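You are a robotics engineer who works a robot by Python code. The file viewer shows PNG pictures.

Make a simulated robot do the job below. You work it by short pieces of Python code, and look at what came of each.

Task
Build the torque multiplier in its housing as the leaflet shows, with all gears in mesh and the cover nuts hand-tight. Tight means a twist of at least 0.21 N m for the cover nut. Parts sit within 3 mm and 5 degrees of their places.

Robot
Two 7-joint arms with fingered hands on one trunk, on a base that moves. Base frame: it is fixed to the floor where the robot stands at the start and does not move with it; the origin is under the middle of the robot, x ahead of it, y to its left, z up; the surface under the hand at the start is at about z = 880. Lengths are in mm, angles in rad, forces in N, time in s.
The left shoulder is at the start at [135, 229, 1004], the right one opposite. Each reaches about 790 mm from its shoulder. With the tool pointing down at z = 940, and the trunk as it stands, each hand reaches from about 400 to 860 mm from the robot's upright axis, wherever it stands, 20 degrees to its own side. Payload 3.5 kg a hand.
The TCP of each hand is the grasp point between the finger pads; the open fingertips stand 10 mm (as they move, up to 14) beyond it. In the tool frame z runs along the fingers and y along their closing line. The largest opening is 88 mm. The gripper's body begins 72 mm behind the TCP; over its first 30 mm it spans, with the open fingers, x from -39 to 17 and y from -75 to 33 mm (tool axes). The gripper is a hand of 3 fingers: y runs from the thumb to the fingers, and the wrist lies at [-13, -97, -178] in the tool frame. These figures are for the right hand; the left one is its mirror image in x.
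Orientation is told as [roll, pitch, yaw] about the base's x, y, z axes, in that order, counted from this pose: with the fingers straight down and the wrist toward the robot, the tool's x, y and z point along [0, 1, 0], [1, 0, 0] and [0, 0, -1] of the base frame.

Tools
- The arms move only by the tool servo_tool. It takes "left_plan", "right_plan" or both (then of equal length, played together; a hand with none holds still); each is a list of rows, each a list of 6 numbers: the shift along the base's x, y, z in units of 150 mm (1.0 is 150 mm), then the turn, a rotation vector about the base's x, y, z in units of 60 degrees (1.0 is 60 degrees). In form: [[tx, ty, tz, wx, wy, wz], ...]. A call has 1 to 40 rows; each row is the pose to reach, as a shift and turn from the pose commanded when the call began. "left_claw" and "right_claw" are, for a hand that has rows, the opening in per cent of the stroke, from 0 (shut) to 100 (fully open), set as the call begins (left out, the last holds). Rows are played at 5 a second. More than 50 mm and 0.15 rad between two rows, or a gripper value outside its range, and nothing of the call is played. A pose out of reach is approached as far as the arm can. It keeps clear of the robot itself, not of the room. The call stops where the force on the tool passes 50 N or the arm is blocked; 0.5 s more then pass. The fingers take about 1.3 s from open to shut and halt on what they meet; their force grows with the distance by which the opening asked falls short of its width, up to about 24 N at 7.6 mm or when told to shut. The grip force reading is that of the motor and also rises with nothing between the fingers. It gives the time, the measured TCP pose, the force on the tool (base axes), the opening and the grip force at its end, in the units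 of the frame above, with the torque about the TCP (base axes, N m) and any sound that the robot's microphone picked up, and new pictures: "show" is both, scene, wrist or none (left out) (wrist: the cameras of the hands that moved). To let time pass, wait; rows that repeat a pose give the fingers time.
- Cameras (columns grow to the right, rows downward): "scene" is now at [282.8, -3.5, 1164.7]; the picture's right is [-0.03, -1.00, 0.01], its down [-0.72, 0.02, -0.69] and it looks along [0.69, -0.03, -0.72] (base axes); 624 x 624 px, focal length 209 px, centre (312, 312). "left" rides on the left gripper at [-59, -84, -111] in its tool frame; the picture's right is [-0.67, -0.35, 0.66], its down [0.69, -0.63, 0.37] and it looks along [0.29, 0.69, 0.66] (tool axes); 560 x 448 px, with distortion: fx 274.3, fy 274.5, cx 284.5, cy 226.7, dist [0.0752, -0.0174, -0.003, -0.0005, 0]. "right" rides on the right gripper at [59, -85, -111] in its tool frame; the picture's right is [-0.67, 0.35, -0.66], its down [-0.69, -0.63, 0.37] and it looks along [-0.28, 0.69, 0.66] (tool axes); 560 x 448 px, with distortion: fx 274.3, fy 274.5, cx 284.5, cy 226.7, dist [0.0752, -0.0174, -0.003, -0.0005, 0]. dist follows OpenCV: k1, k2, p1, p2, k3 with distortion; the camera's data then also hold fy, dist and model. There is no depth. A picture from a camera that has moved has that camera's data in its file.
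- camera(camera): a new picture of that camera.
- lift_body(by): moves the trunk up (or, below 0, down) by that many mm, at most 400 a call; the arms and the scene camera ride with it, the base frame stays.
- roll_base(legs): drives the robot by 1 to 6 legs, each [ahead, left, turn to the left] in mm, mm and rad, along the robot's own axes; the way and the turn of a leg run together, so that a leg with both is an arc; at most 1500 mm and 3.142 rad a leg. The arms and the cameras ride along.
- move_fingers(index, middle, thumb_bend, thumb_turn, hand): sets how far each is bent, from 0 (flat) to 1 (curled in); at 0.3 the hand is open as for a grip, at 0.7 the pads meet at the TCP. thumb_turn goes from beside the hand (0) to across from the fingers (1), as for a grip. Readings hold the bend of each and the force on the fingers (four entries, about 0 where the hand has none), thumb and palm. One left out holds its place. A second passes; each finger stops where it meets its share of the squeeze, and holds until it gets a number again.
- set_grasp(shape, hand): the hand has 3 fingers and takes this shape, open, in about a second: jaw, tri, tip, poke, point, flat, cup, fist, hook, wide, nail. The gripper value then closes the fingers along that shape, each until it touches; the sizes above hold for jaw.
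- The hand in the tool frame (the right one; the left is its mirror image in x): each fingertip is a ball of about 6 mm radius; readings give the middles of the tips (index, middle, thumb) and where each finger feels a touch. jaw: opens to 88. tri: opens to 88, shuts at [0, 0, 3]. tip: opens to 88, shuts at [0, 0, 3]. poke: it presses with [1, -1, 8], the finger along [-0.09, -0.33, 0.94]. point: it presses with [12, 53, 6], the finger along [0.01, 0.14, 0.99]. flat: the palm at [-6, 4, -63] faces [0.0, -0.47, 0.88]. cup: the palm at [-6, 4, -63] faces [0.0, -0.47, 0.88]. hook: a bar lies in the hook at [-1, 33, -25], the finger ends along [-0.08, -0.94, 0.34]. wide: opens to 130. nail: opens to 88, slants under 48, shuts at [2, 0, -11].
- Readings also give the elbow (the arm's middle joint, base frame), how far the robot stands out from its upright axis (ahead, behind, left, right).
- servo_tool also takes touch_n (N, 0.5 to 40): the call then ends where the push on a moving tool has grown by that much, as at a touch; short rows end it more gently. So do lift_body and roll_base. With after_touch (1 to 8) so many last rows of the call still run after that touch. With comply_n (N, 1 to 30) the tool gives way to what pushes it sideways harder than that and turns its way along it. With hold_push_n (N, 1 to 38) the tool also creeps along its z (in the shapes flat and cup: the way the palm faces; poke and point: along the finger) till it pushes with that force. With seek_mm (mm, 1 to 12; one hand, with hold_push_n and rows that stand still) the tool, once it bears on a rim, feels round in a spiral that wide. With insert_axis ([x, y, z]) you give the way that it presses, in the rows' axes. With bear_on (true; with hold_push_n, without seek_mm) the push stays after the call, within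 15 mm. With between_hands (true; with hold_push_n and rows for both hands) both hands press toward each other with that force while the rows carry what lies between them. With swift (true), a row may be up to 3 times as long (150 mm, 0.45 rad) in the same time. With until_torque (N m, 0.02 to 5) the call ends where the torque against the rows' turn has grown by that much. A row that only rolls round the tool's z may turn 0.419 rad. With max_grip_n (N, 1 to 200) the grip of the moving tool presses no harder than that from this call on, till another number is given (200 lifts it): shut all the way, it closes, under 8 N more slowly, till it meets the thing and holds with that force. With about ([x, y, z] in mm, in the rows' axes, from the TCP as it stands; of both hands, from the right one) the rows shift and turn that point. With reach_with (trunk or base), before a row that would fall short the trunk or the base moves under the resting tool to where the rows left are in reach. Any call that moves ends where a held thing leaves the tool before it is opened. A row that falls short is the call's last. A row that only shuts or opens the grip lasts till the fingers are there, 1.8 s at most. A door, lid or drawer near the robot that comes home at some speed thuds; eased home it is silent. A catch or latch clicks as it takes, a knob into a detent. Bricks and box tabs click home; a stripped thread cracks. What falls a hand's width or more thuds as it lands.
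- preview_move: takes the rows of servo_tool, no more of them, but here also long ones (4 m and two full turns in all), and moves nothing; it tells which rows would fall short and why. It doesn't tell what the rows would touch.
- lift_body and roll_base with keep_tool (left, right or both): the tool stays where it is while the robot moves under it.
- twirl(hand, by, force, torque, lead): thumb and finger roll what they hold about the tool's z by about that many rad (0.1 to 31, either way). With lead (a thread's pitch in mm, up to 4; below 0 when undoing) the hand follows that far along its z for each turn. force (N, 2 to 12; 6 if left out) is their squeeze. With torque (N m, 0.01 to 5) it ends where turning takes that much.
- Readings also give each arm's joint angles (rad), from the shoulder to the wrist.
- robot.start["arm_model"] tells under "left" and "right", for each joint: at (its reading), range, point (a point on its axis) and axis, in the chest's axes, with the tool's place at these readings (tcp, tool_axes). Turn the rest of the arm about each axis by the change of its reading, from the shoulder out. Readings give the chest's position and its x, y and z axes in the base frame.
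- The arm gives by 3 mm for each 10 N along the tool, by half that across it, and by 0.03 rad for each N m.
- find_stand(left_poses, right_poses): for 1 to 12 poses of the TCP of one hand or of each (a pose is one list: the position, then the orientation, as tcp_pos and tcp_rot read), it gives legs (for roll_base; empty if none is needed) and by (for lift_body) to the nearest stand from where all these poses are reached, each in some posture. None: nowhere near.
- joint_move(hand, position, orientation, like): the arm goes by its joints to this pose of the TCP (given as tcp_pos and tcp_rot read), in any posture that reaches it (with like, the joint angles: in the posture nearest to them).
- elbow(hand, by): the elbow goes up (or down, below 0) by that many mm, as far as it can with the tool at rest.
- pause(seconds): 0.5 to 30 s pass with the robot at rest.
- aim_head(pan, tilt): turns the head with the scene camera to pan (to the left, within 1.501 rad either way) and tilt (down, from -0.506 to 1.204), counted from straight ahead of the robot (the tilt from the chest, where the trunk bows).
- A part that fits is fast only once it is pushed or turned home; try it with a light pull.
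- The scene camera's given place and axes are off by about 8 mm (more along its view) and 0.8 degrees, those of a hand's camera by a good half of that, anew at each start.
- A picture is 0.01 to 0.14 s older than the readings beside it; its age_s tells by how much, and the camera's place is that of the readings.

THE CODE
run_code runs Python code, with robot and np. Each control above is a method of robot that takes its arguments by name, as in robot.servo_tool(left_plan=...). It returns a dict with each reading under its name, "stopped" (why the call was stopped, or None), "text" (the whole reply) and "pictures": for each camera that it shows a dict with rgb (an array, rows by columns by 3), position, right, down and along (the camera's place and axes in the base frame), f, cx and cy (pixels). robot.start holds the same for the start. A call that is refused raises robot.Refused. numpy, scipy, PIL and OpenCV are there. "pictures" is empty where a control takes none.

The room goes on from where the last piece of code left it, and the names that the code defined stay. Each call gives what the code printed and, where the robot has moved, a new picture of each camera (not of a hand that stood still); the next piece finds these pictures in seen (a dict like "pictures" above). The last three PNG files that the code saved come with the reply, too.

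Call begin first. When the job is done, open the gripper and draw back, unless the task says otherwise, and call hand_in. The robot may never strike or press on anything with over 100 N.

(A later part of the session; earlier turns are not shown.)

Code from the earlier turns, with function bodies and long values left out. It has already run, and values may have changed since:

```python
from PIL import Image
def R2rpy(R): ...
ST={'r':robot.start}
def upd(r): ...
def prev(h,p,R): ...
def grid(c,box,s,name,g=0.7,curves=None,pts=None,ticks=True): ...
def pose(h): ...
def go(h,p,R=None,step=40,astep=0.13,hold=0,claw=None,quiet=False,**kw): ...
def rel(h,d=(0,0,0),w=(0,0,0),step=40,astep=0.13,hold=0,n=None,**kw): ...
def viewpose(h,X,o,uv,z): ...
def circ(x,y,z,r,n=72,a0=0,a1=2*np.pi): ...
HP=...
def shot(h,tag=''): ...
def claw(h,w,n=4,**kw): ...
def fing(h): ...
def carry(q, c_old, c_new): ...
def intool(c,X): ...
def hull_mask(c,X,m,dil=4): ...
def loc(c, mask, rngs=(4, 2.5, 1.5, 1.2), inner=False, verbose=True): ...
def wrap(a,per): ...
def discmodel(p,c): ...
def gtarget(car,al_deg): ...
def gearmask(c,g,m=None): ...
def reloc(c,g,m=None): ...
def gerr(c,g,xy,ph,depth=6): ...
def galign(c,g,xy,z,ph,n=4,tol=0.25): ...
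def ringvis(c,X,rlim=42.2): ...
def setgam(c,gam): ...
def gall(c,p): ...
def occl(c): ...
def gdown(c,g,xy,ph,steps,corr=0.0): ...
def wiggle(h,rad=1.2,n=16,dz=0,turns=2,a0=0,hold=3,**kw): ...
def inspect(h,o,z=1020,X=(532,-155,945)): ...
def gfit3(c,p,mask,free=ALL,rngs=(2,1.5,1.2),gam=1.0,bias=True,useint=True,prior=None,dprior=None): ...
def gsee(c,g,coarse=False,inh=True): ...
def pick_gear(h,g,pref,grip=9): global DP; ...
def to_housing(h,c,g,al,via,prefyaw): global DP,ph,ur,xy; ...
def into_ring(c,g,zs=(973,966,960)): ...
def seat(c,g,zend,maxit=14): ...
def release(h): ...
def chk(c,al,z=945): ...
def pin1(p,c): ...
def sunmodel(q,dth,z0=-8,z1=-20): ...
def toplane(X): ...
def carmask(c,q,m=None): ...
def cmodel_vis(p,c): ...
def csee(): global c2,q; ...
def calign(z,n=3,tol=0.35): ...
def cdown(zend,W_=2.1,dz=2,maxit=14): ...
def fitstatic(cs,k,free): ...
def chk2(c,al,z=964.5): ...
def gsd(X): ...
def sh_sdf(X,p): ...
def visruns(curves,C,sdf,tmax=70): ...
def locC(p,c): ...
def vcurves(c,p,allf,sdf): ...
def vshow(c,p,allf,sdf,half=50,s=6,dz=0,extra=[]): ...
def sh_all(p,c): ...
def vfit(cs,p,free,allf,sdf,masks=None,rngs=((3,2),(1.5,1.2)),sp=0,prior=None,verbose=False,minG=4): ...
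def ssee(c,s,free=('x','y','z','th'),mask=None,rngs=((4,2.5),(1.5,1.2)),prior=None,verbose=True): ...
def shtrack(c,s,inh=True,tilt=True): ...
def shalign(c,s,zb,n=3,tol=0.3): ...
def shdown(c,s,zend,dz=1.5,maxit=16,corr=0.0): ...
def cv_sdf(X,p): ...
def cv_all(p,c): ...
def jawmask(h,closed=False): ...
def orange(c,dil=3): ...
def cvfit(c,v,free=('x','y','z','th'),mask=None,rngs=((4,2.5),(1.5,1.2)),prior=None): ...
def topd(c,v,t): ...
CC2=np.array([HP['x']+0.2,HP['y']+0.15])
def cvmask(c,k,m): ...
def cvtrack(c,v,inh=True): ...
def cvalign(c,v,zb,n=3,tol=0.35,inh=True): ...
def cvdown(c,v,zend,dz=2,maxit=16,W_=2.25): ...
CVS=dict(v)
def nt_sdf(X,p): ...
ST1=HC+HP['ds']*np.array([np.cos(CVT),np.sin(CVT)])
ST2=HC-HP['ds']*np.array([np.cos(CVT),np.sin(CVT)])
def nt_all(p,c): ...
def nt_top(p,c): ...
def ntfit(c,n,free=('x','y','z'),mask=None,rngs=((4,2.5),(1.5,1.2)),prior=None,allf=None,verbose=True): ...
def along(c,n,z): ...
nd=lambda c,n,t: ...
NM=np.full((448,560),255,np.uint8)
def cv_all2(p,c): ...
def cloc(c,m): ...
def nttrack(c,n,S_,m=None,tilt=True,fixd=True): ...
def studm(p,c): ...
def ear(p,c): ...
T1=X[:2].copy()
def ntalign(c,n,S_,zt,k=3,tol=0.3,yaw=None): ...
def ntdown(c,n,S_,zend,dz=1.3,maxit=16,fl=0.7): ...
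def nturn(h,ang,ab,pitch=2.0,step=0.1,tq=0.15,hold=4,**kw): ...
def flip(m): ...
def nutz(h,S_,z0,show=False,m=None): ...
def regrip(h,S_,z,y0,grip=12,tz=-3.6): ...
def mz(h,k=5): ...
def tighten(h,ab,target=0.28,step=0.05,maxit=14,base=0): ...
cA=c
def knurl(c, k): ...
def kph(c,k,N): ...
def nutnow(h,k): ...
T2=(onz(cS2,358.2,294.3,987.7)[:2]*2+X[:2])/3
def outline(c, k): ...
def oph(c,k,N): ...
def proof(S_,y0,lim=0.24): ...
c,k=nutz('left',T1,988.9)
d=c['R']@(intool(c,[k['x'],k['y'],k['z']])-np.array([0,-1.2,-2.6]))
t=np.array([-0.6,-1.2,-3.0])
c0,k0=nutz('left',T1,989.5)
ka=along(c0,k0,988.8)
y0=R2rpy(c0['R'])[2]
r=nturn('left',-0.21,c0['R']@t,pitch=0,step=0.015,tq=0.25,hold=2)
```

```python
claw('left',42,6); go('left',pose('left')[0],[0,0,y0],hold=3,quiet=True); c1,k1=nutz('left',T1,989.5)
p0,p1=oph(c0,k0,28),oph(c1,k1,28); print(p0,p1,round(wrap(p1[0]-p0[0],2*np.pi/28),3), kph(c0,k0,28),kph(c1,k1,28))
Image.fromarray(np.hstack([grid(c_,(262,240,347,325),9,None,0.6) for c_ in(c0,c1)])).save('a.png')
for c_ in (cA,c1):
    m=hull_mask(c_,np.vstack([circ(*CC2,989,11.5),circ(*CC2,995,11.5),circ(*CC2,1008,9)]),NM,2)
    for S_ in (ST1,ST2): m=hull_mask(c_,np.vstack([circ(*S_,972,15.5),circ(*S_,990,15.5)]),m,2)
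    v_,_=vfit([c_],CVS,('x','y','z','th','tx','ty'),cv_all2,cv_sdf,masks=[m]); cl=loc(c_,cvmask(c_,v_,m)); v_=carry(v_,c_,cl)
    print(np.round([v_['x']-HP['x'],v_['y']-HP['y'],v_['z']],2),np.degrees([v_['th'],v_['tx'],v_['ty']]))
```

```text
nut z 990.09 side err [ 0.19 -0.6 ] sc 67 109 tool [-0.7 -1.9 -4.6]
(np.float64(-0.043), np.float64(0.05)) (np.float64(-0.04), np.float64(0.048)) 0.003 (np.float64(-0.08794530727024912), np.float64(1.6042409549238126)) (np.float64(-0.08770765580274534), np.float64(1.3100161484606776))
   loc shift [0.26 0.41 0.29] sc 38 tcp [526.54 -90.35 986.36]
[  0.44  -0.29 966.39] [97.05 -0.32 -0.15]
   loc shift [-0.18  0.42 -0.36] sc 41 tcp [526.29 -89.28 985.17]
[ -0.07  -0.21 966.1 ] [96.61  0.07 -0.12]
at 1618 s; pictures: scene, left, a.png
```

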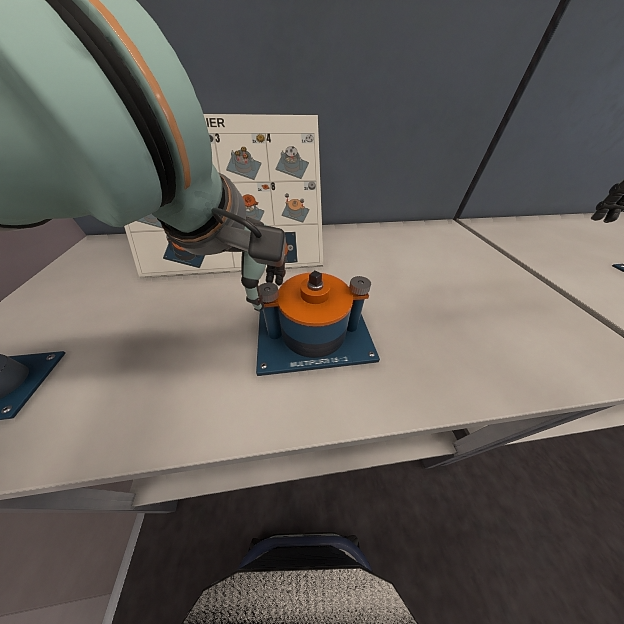

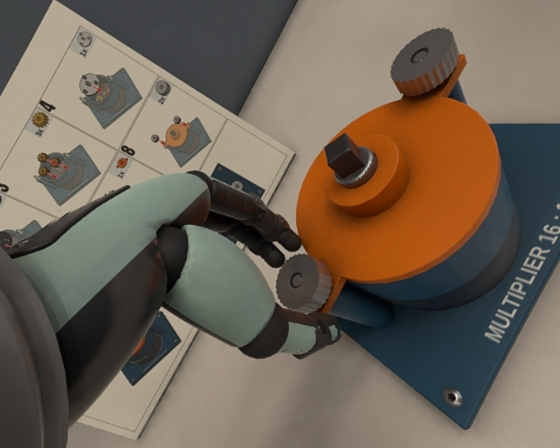

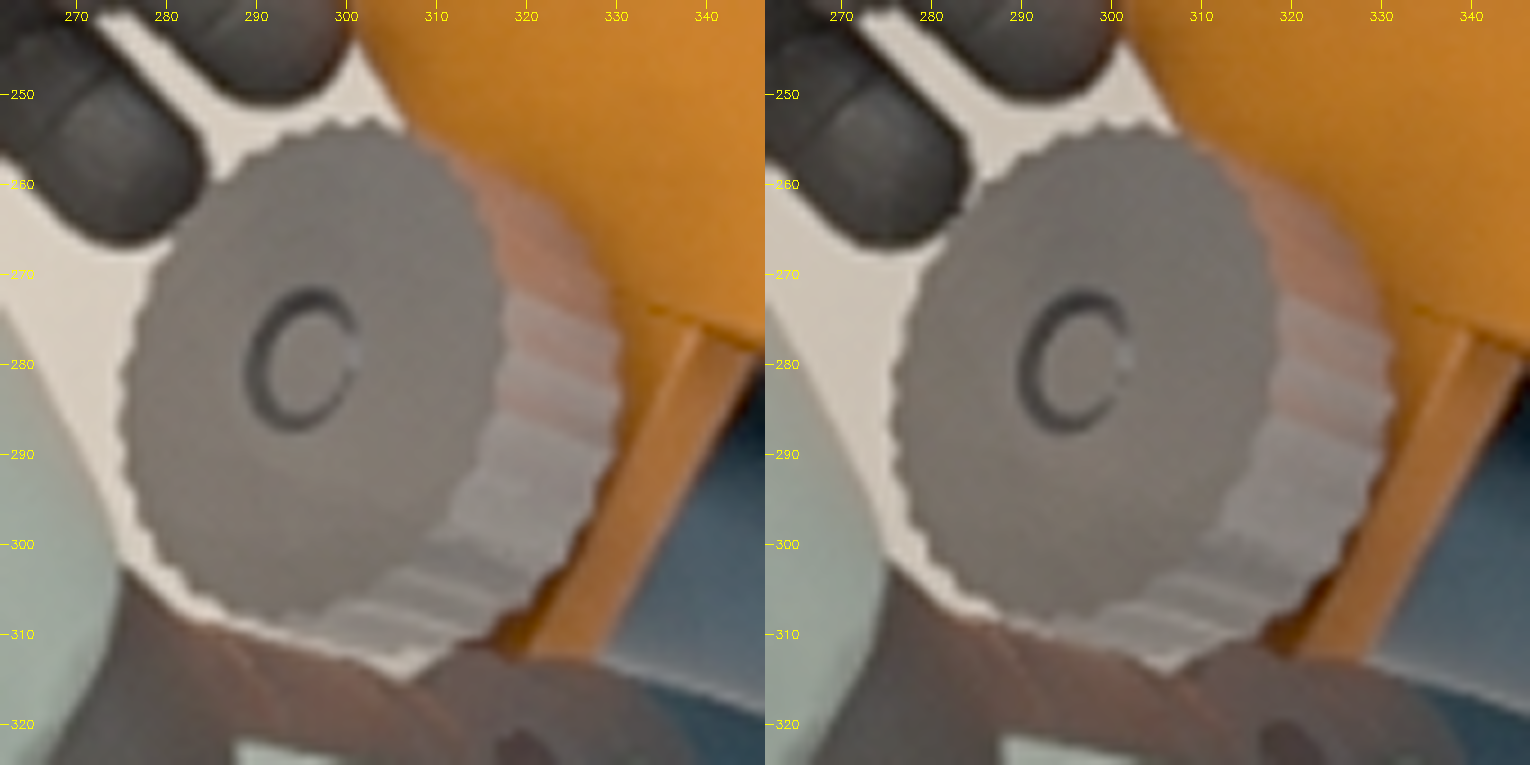

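```python
c0,k0=c1,k1
claw('left',0,10,max_grip_n=22); upd(robot.pause(seconds=1.5)); M0,F0,_=mz('left',4); print(M0,F0); fing('left')
r=nturn('left',-0.55,c0['R']@t,pitch=0,step=0.022,tq=float(np.clip(0.28-M0[2],0.1,0.3)),hold=2); print(mz('left',4)); fing('left')
claw('left',42,6); go('left',pose('left')[0],[0,0,y0],hold=3,quiet=True); c1,k1=nutz('left',T1,989.5)
p0,p1=oph(c0,k0,28),oph(c1,k1,28); print(p0,p1,round(wrap(p1[0]-p0[0],2*np.pi/28),3), kph(c0,k0,28),kph(c1,k1,28))
Image.fromarray(np.hstack([grid(c_,(262,240,347,325),9,None,0.6) for c_ in(c0,c1)])).save('a.png')
```

```text
[-0.03 -0.02  0.03] [-0.98  0.44  0.12]
  tips [[-6.7, 16.4, 4.5], [9.0, 14.3, 2.9], [-0.4, -18.3, 1.6]] ff [14.6, 6.6, 0.0, 0.0, 21.6, 0.0] w 19.2 gf 22.0 meanF [-1.04, 0.27, 0.04]
left t 1630.0 pos [525.6, -90.1, 985.0] rot [0.005, -0.004, -0.585] F [-1.1, 0.3, 1.1] M [0.01, 0.0, 0.2] w 19.3 gf 22.1 stop stopped in row 16 (left hand): the torque grew by the amount asked; the commanded pose is now the measured one
   yaw -0.585 pos [525.6, -90.1, 985.0] F None [-1.1, 0.3, 1.1] M [0.01, 0.0, 0.2] ff [13.2, 8.2, 0.0, 0.0, 21.5, 0.1] []
(array([-0.01,  0.01,  0.28]), array([-1.85, -0.5 ,  0.79]), [])
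  tips [[-4.9, 16.4, 3.1], [9.6, 14.6, 3.1], [-0.3, -19.1, 1.2]] ff [13.4, 8.6, 0.0, 0.0, 22.8, 0.0] w 19.5 gf 22.0 meanF [-2.01, -0.46, 0.99]
  nut z 989.96 side err [ 0.21 -0.66] sc 67 106 tool [-0.3 -2.4 -4.6]
(np.float64(-0.04), np.float64(0.048)) (np.float64(-0.037), np.float64(0.045)) 0.003 (np.float64(-0.08770765580274534), np.float64(1.3100161484606776)) (np.float64(-0.09153527458397918), np.float64(1.3340573184850566))
at 1636 s; pictures: scene, a.png
```

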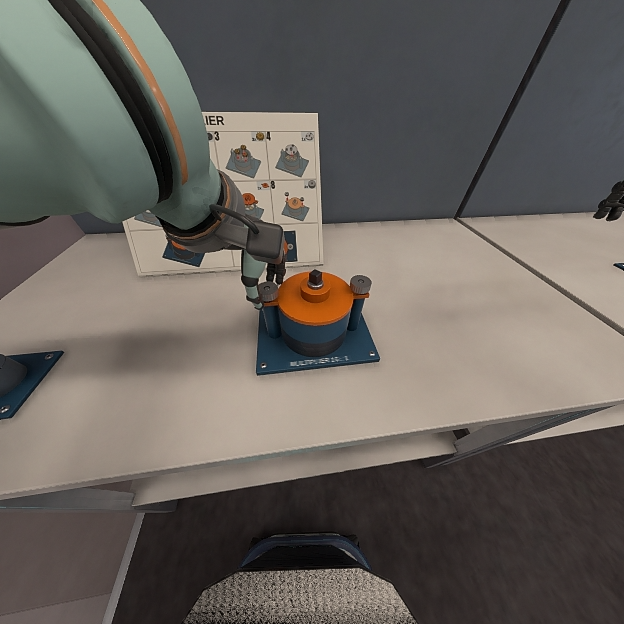

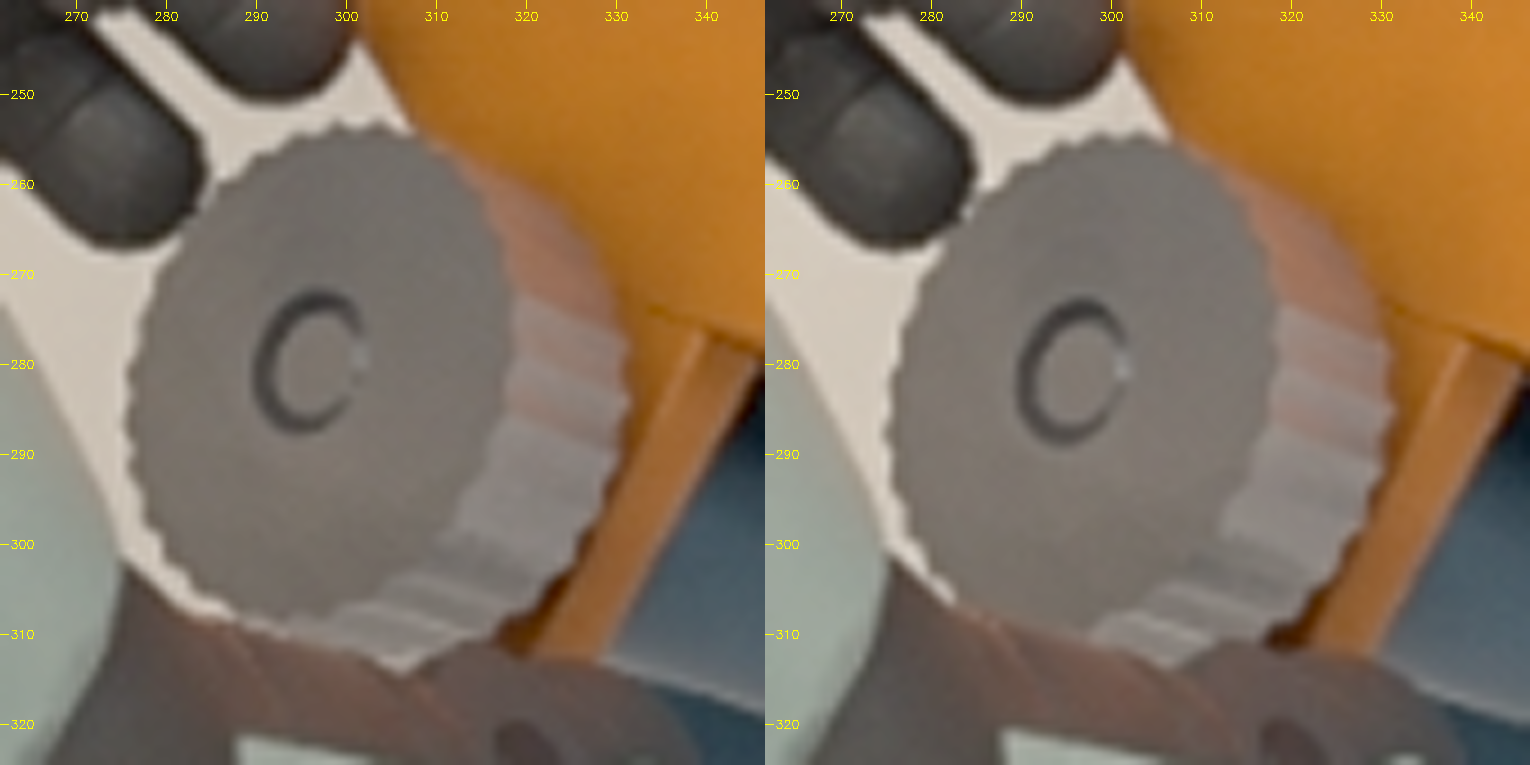

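```python
rel('left',[0,0,30],step=6,touch_n=3,quiet=True); rel('left',[0,0,30],quiet=True)
p_,R_=viewpose('left',(532,-155,970),[0,0,-0.5],(420,230),1060); go('left',p_,R_,hold=2,quiet=True); cF=shot('left')
grid(cF,(290,90,560,400),3,'a.png',0.8,ticks=False)
go('left',[480,150,1080],[0,0,-0.1],quiet=True); claw('left',88,6,max_grip_n=200); claw('right',88,6,max_grip_n=200)
r=upd(robot.pause(seconds=2)); print(r['left_tcp_pos'],r['right_tcp_pos'],r['left_gripper_width'],r['right_gripper_width'])
cs_=robot.camera(camera='scene')['pictures']['scene']; grid(cs_,(100,100,420,400),3,'b.png',0.9,ticks=False)
```

```text
[479.7, 149.9, 1078.0] [573.4, -559.8, 1059.4] 87.4 81.0
at 1654 s; pictures: scene, right, left, a.png, b.png
```

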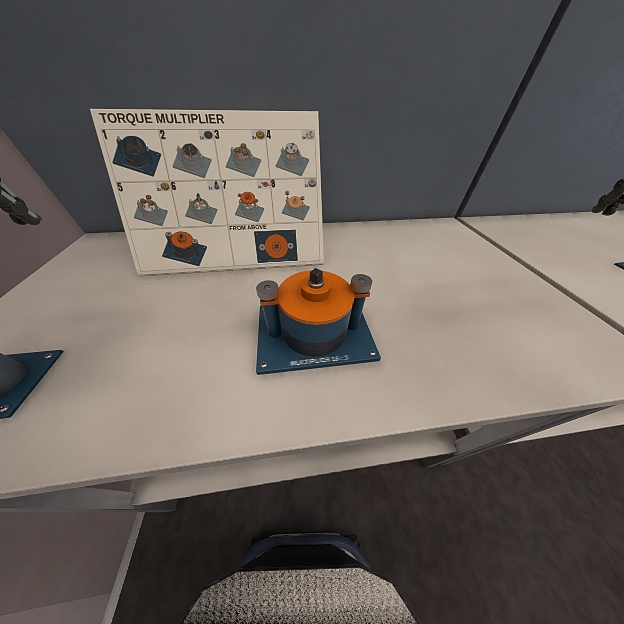

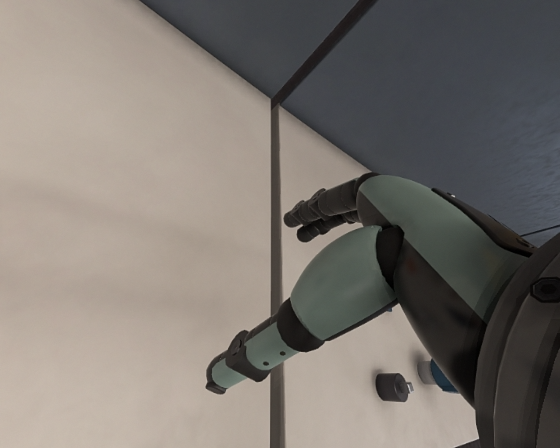

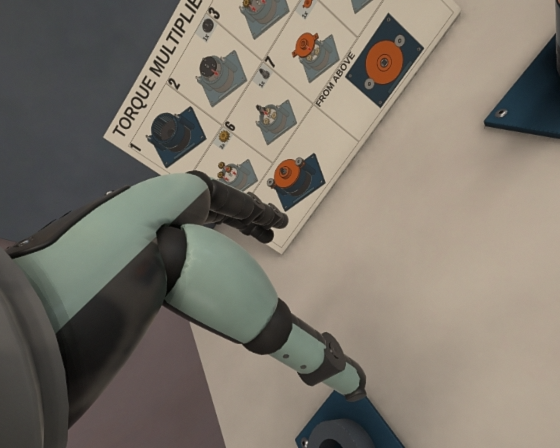

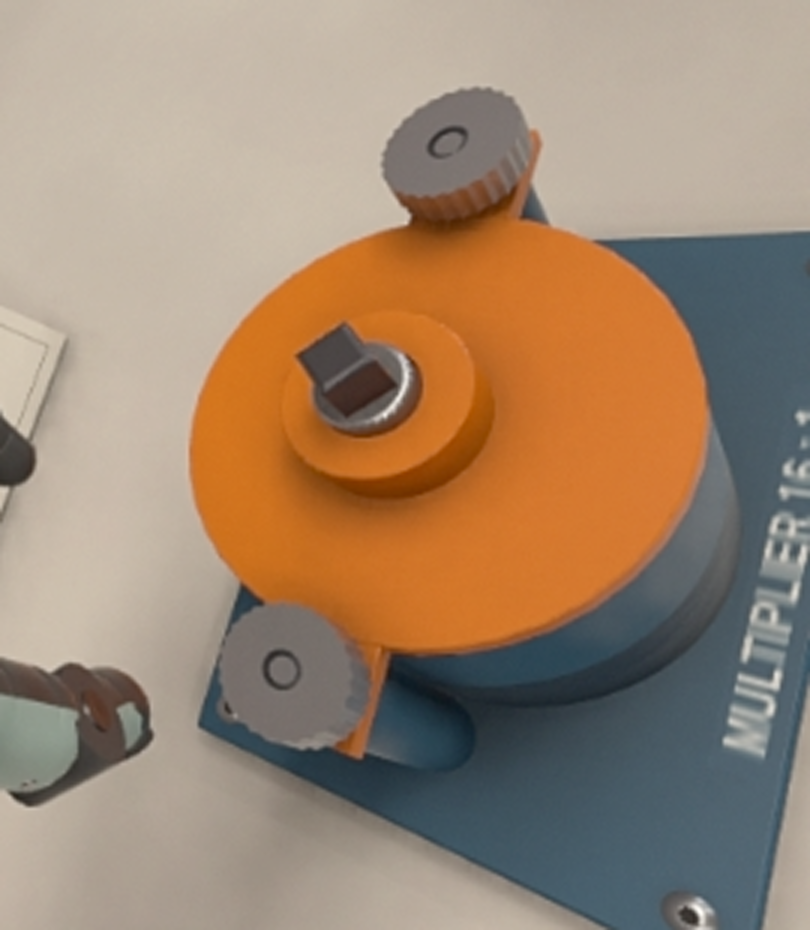

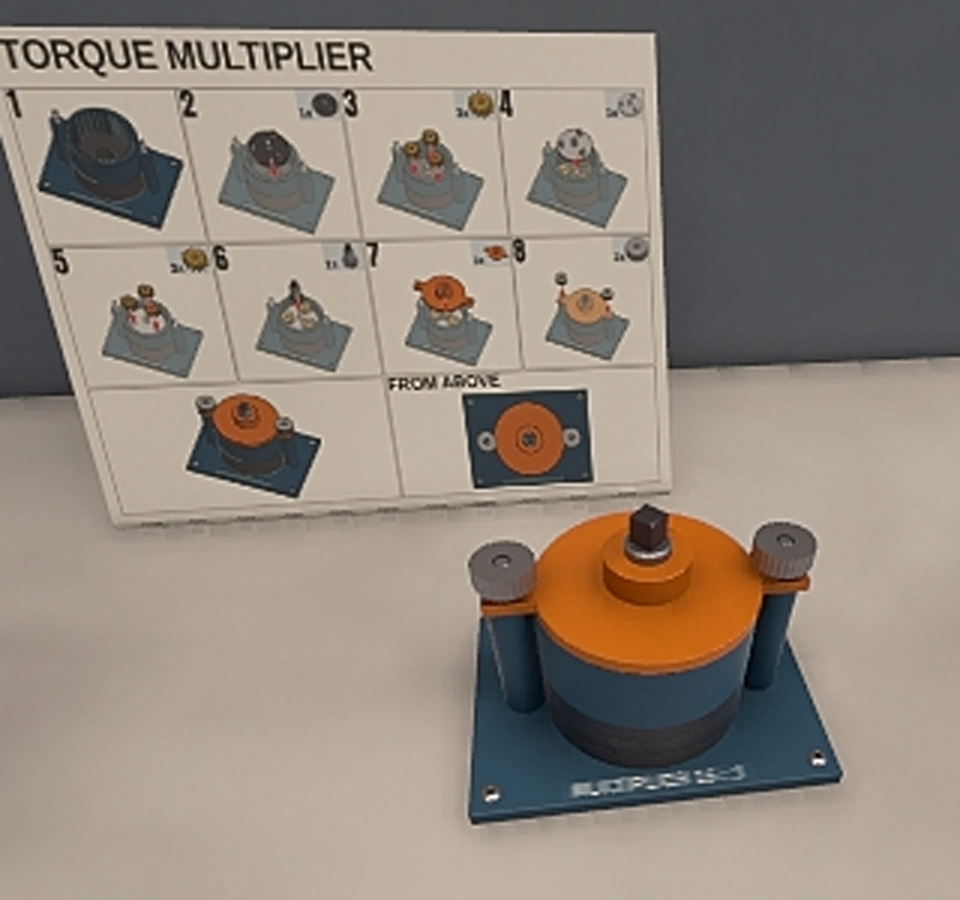

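Request:
hand_in()

```text
Handed in.
```

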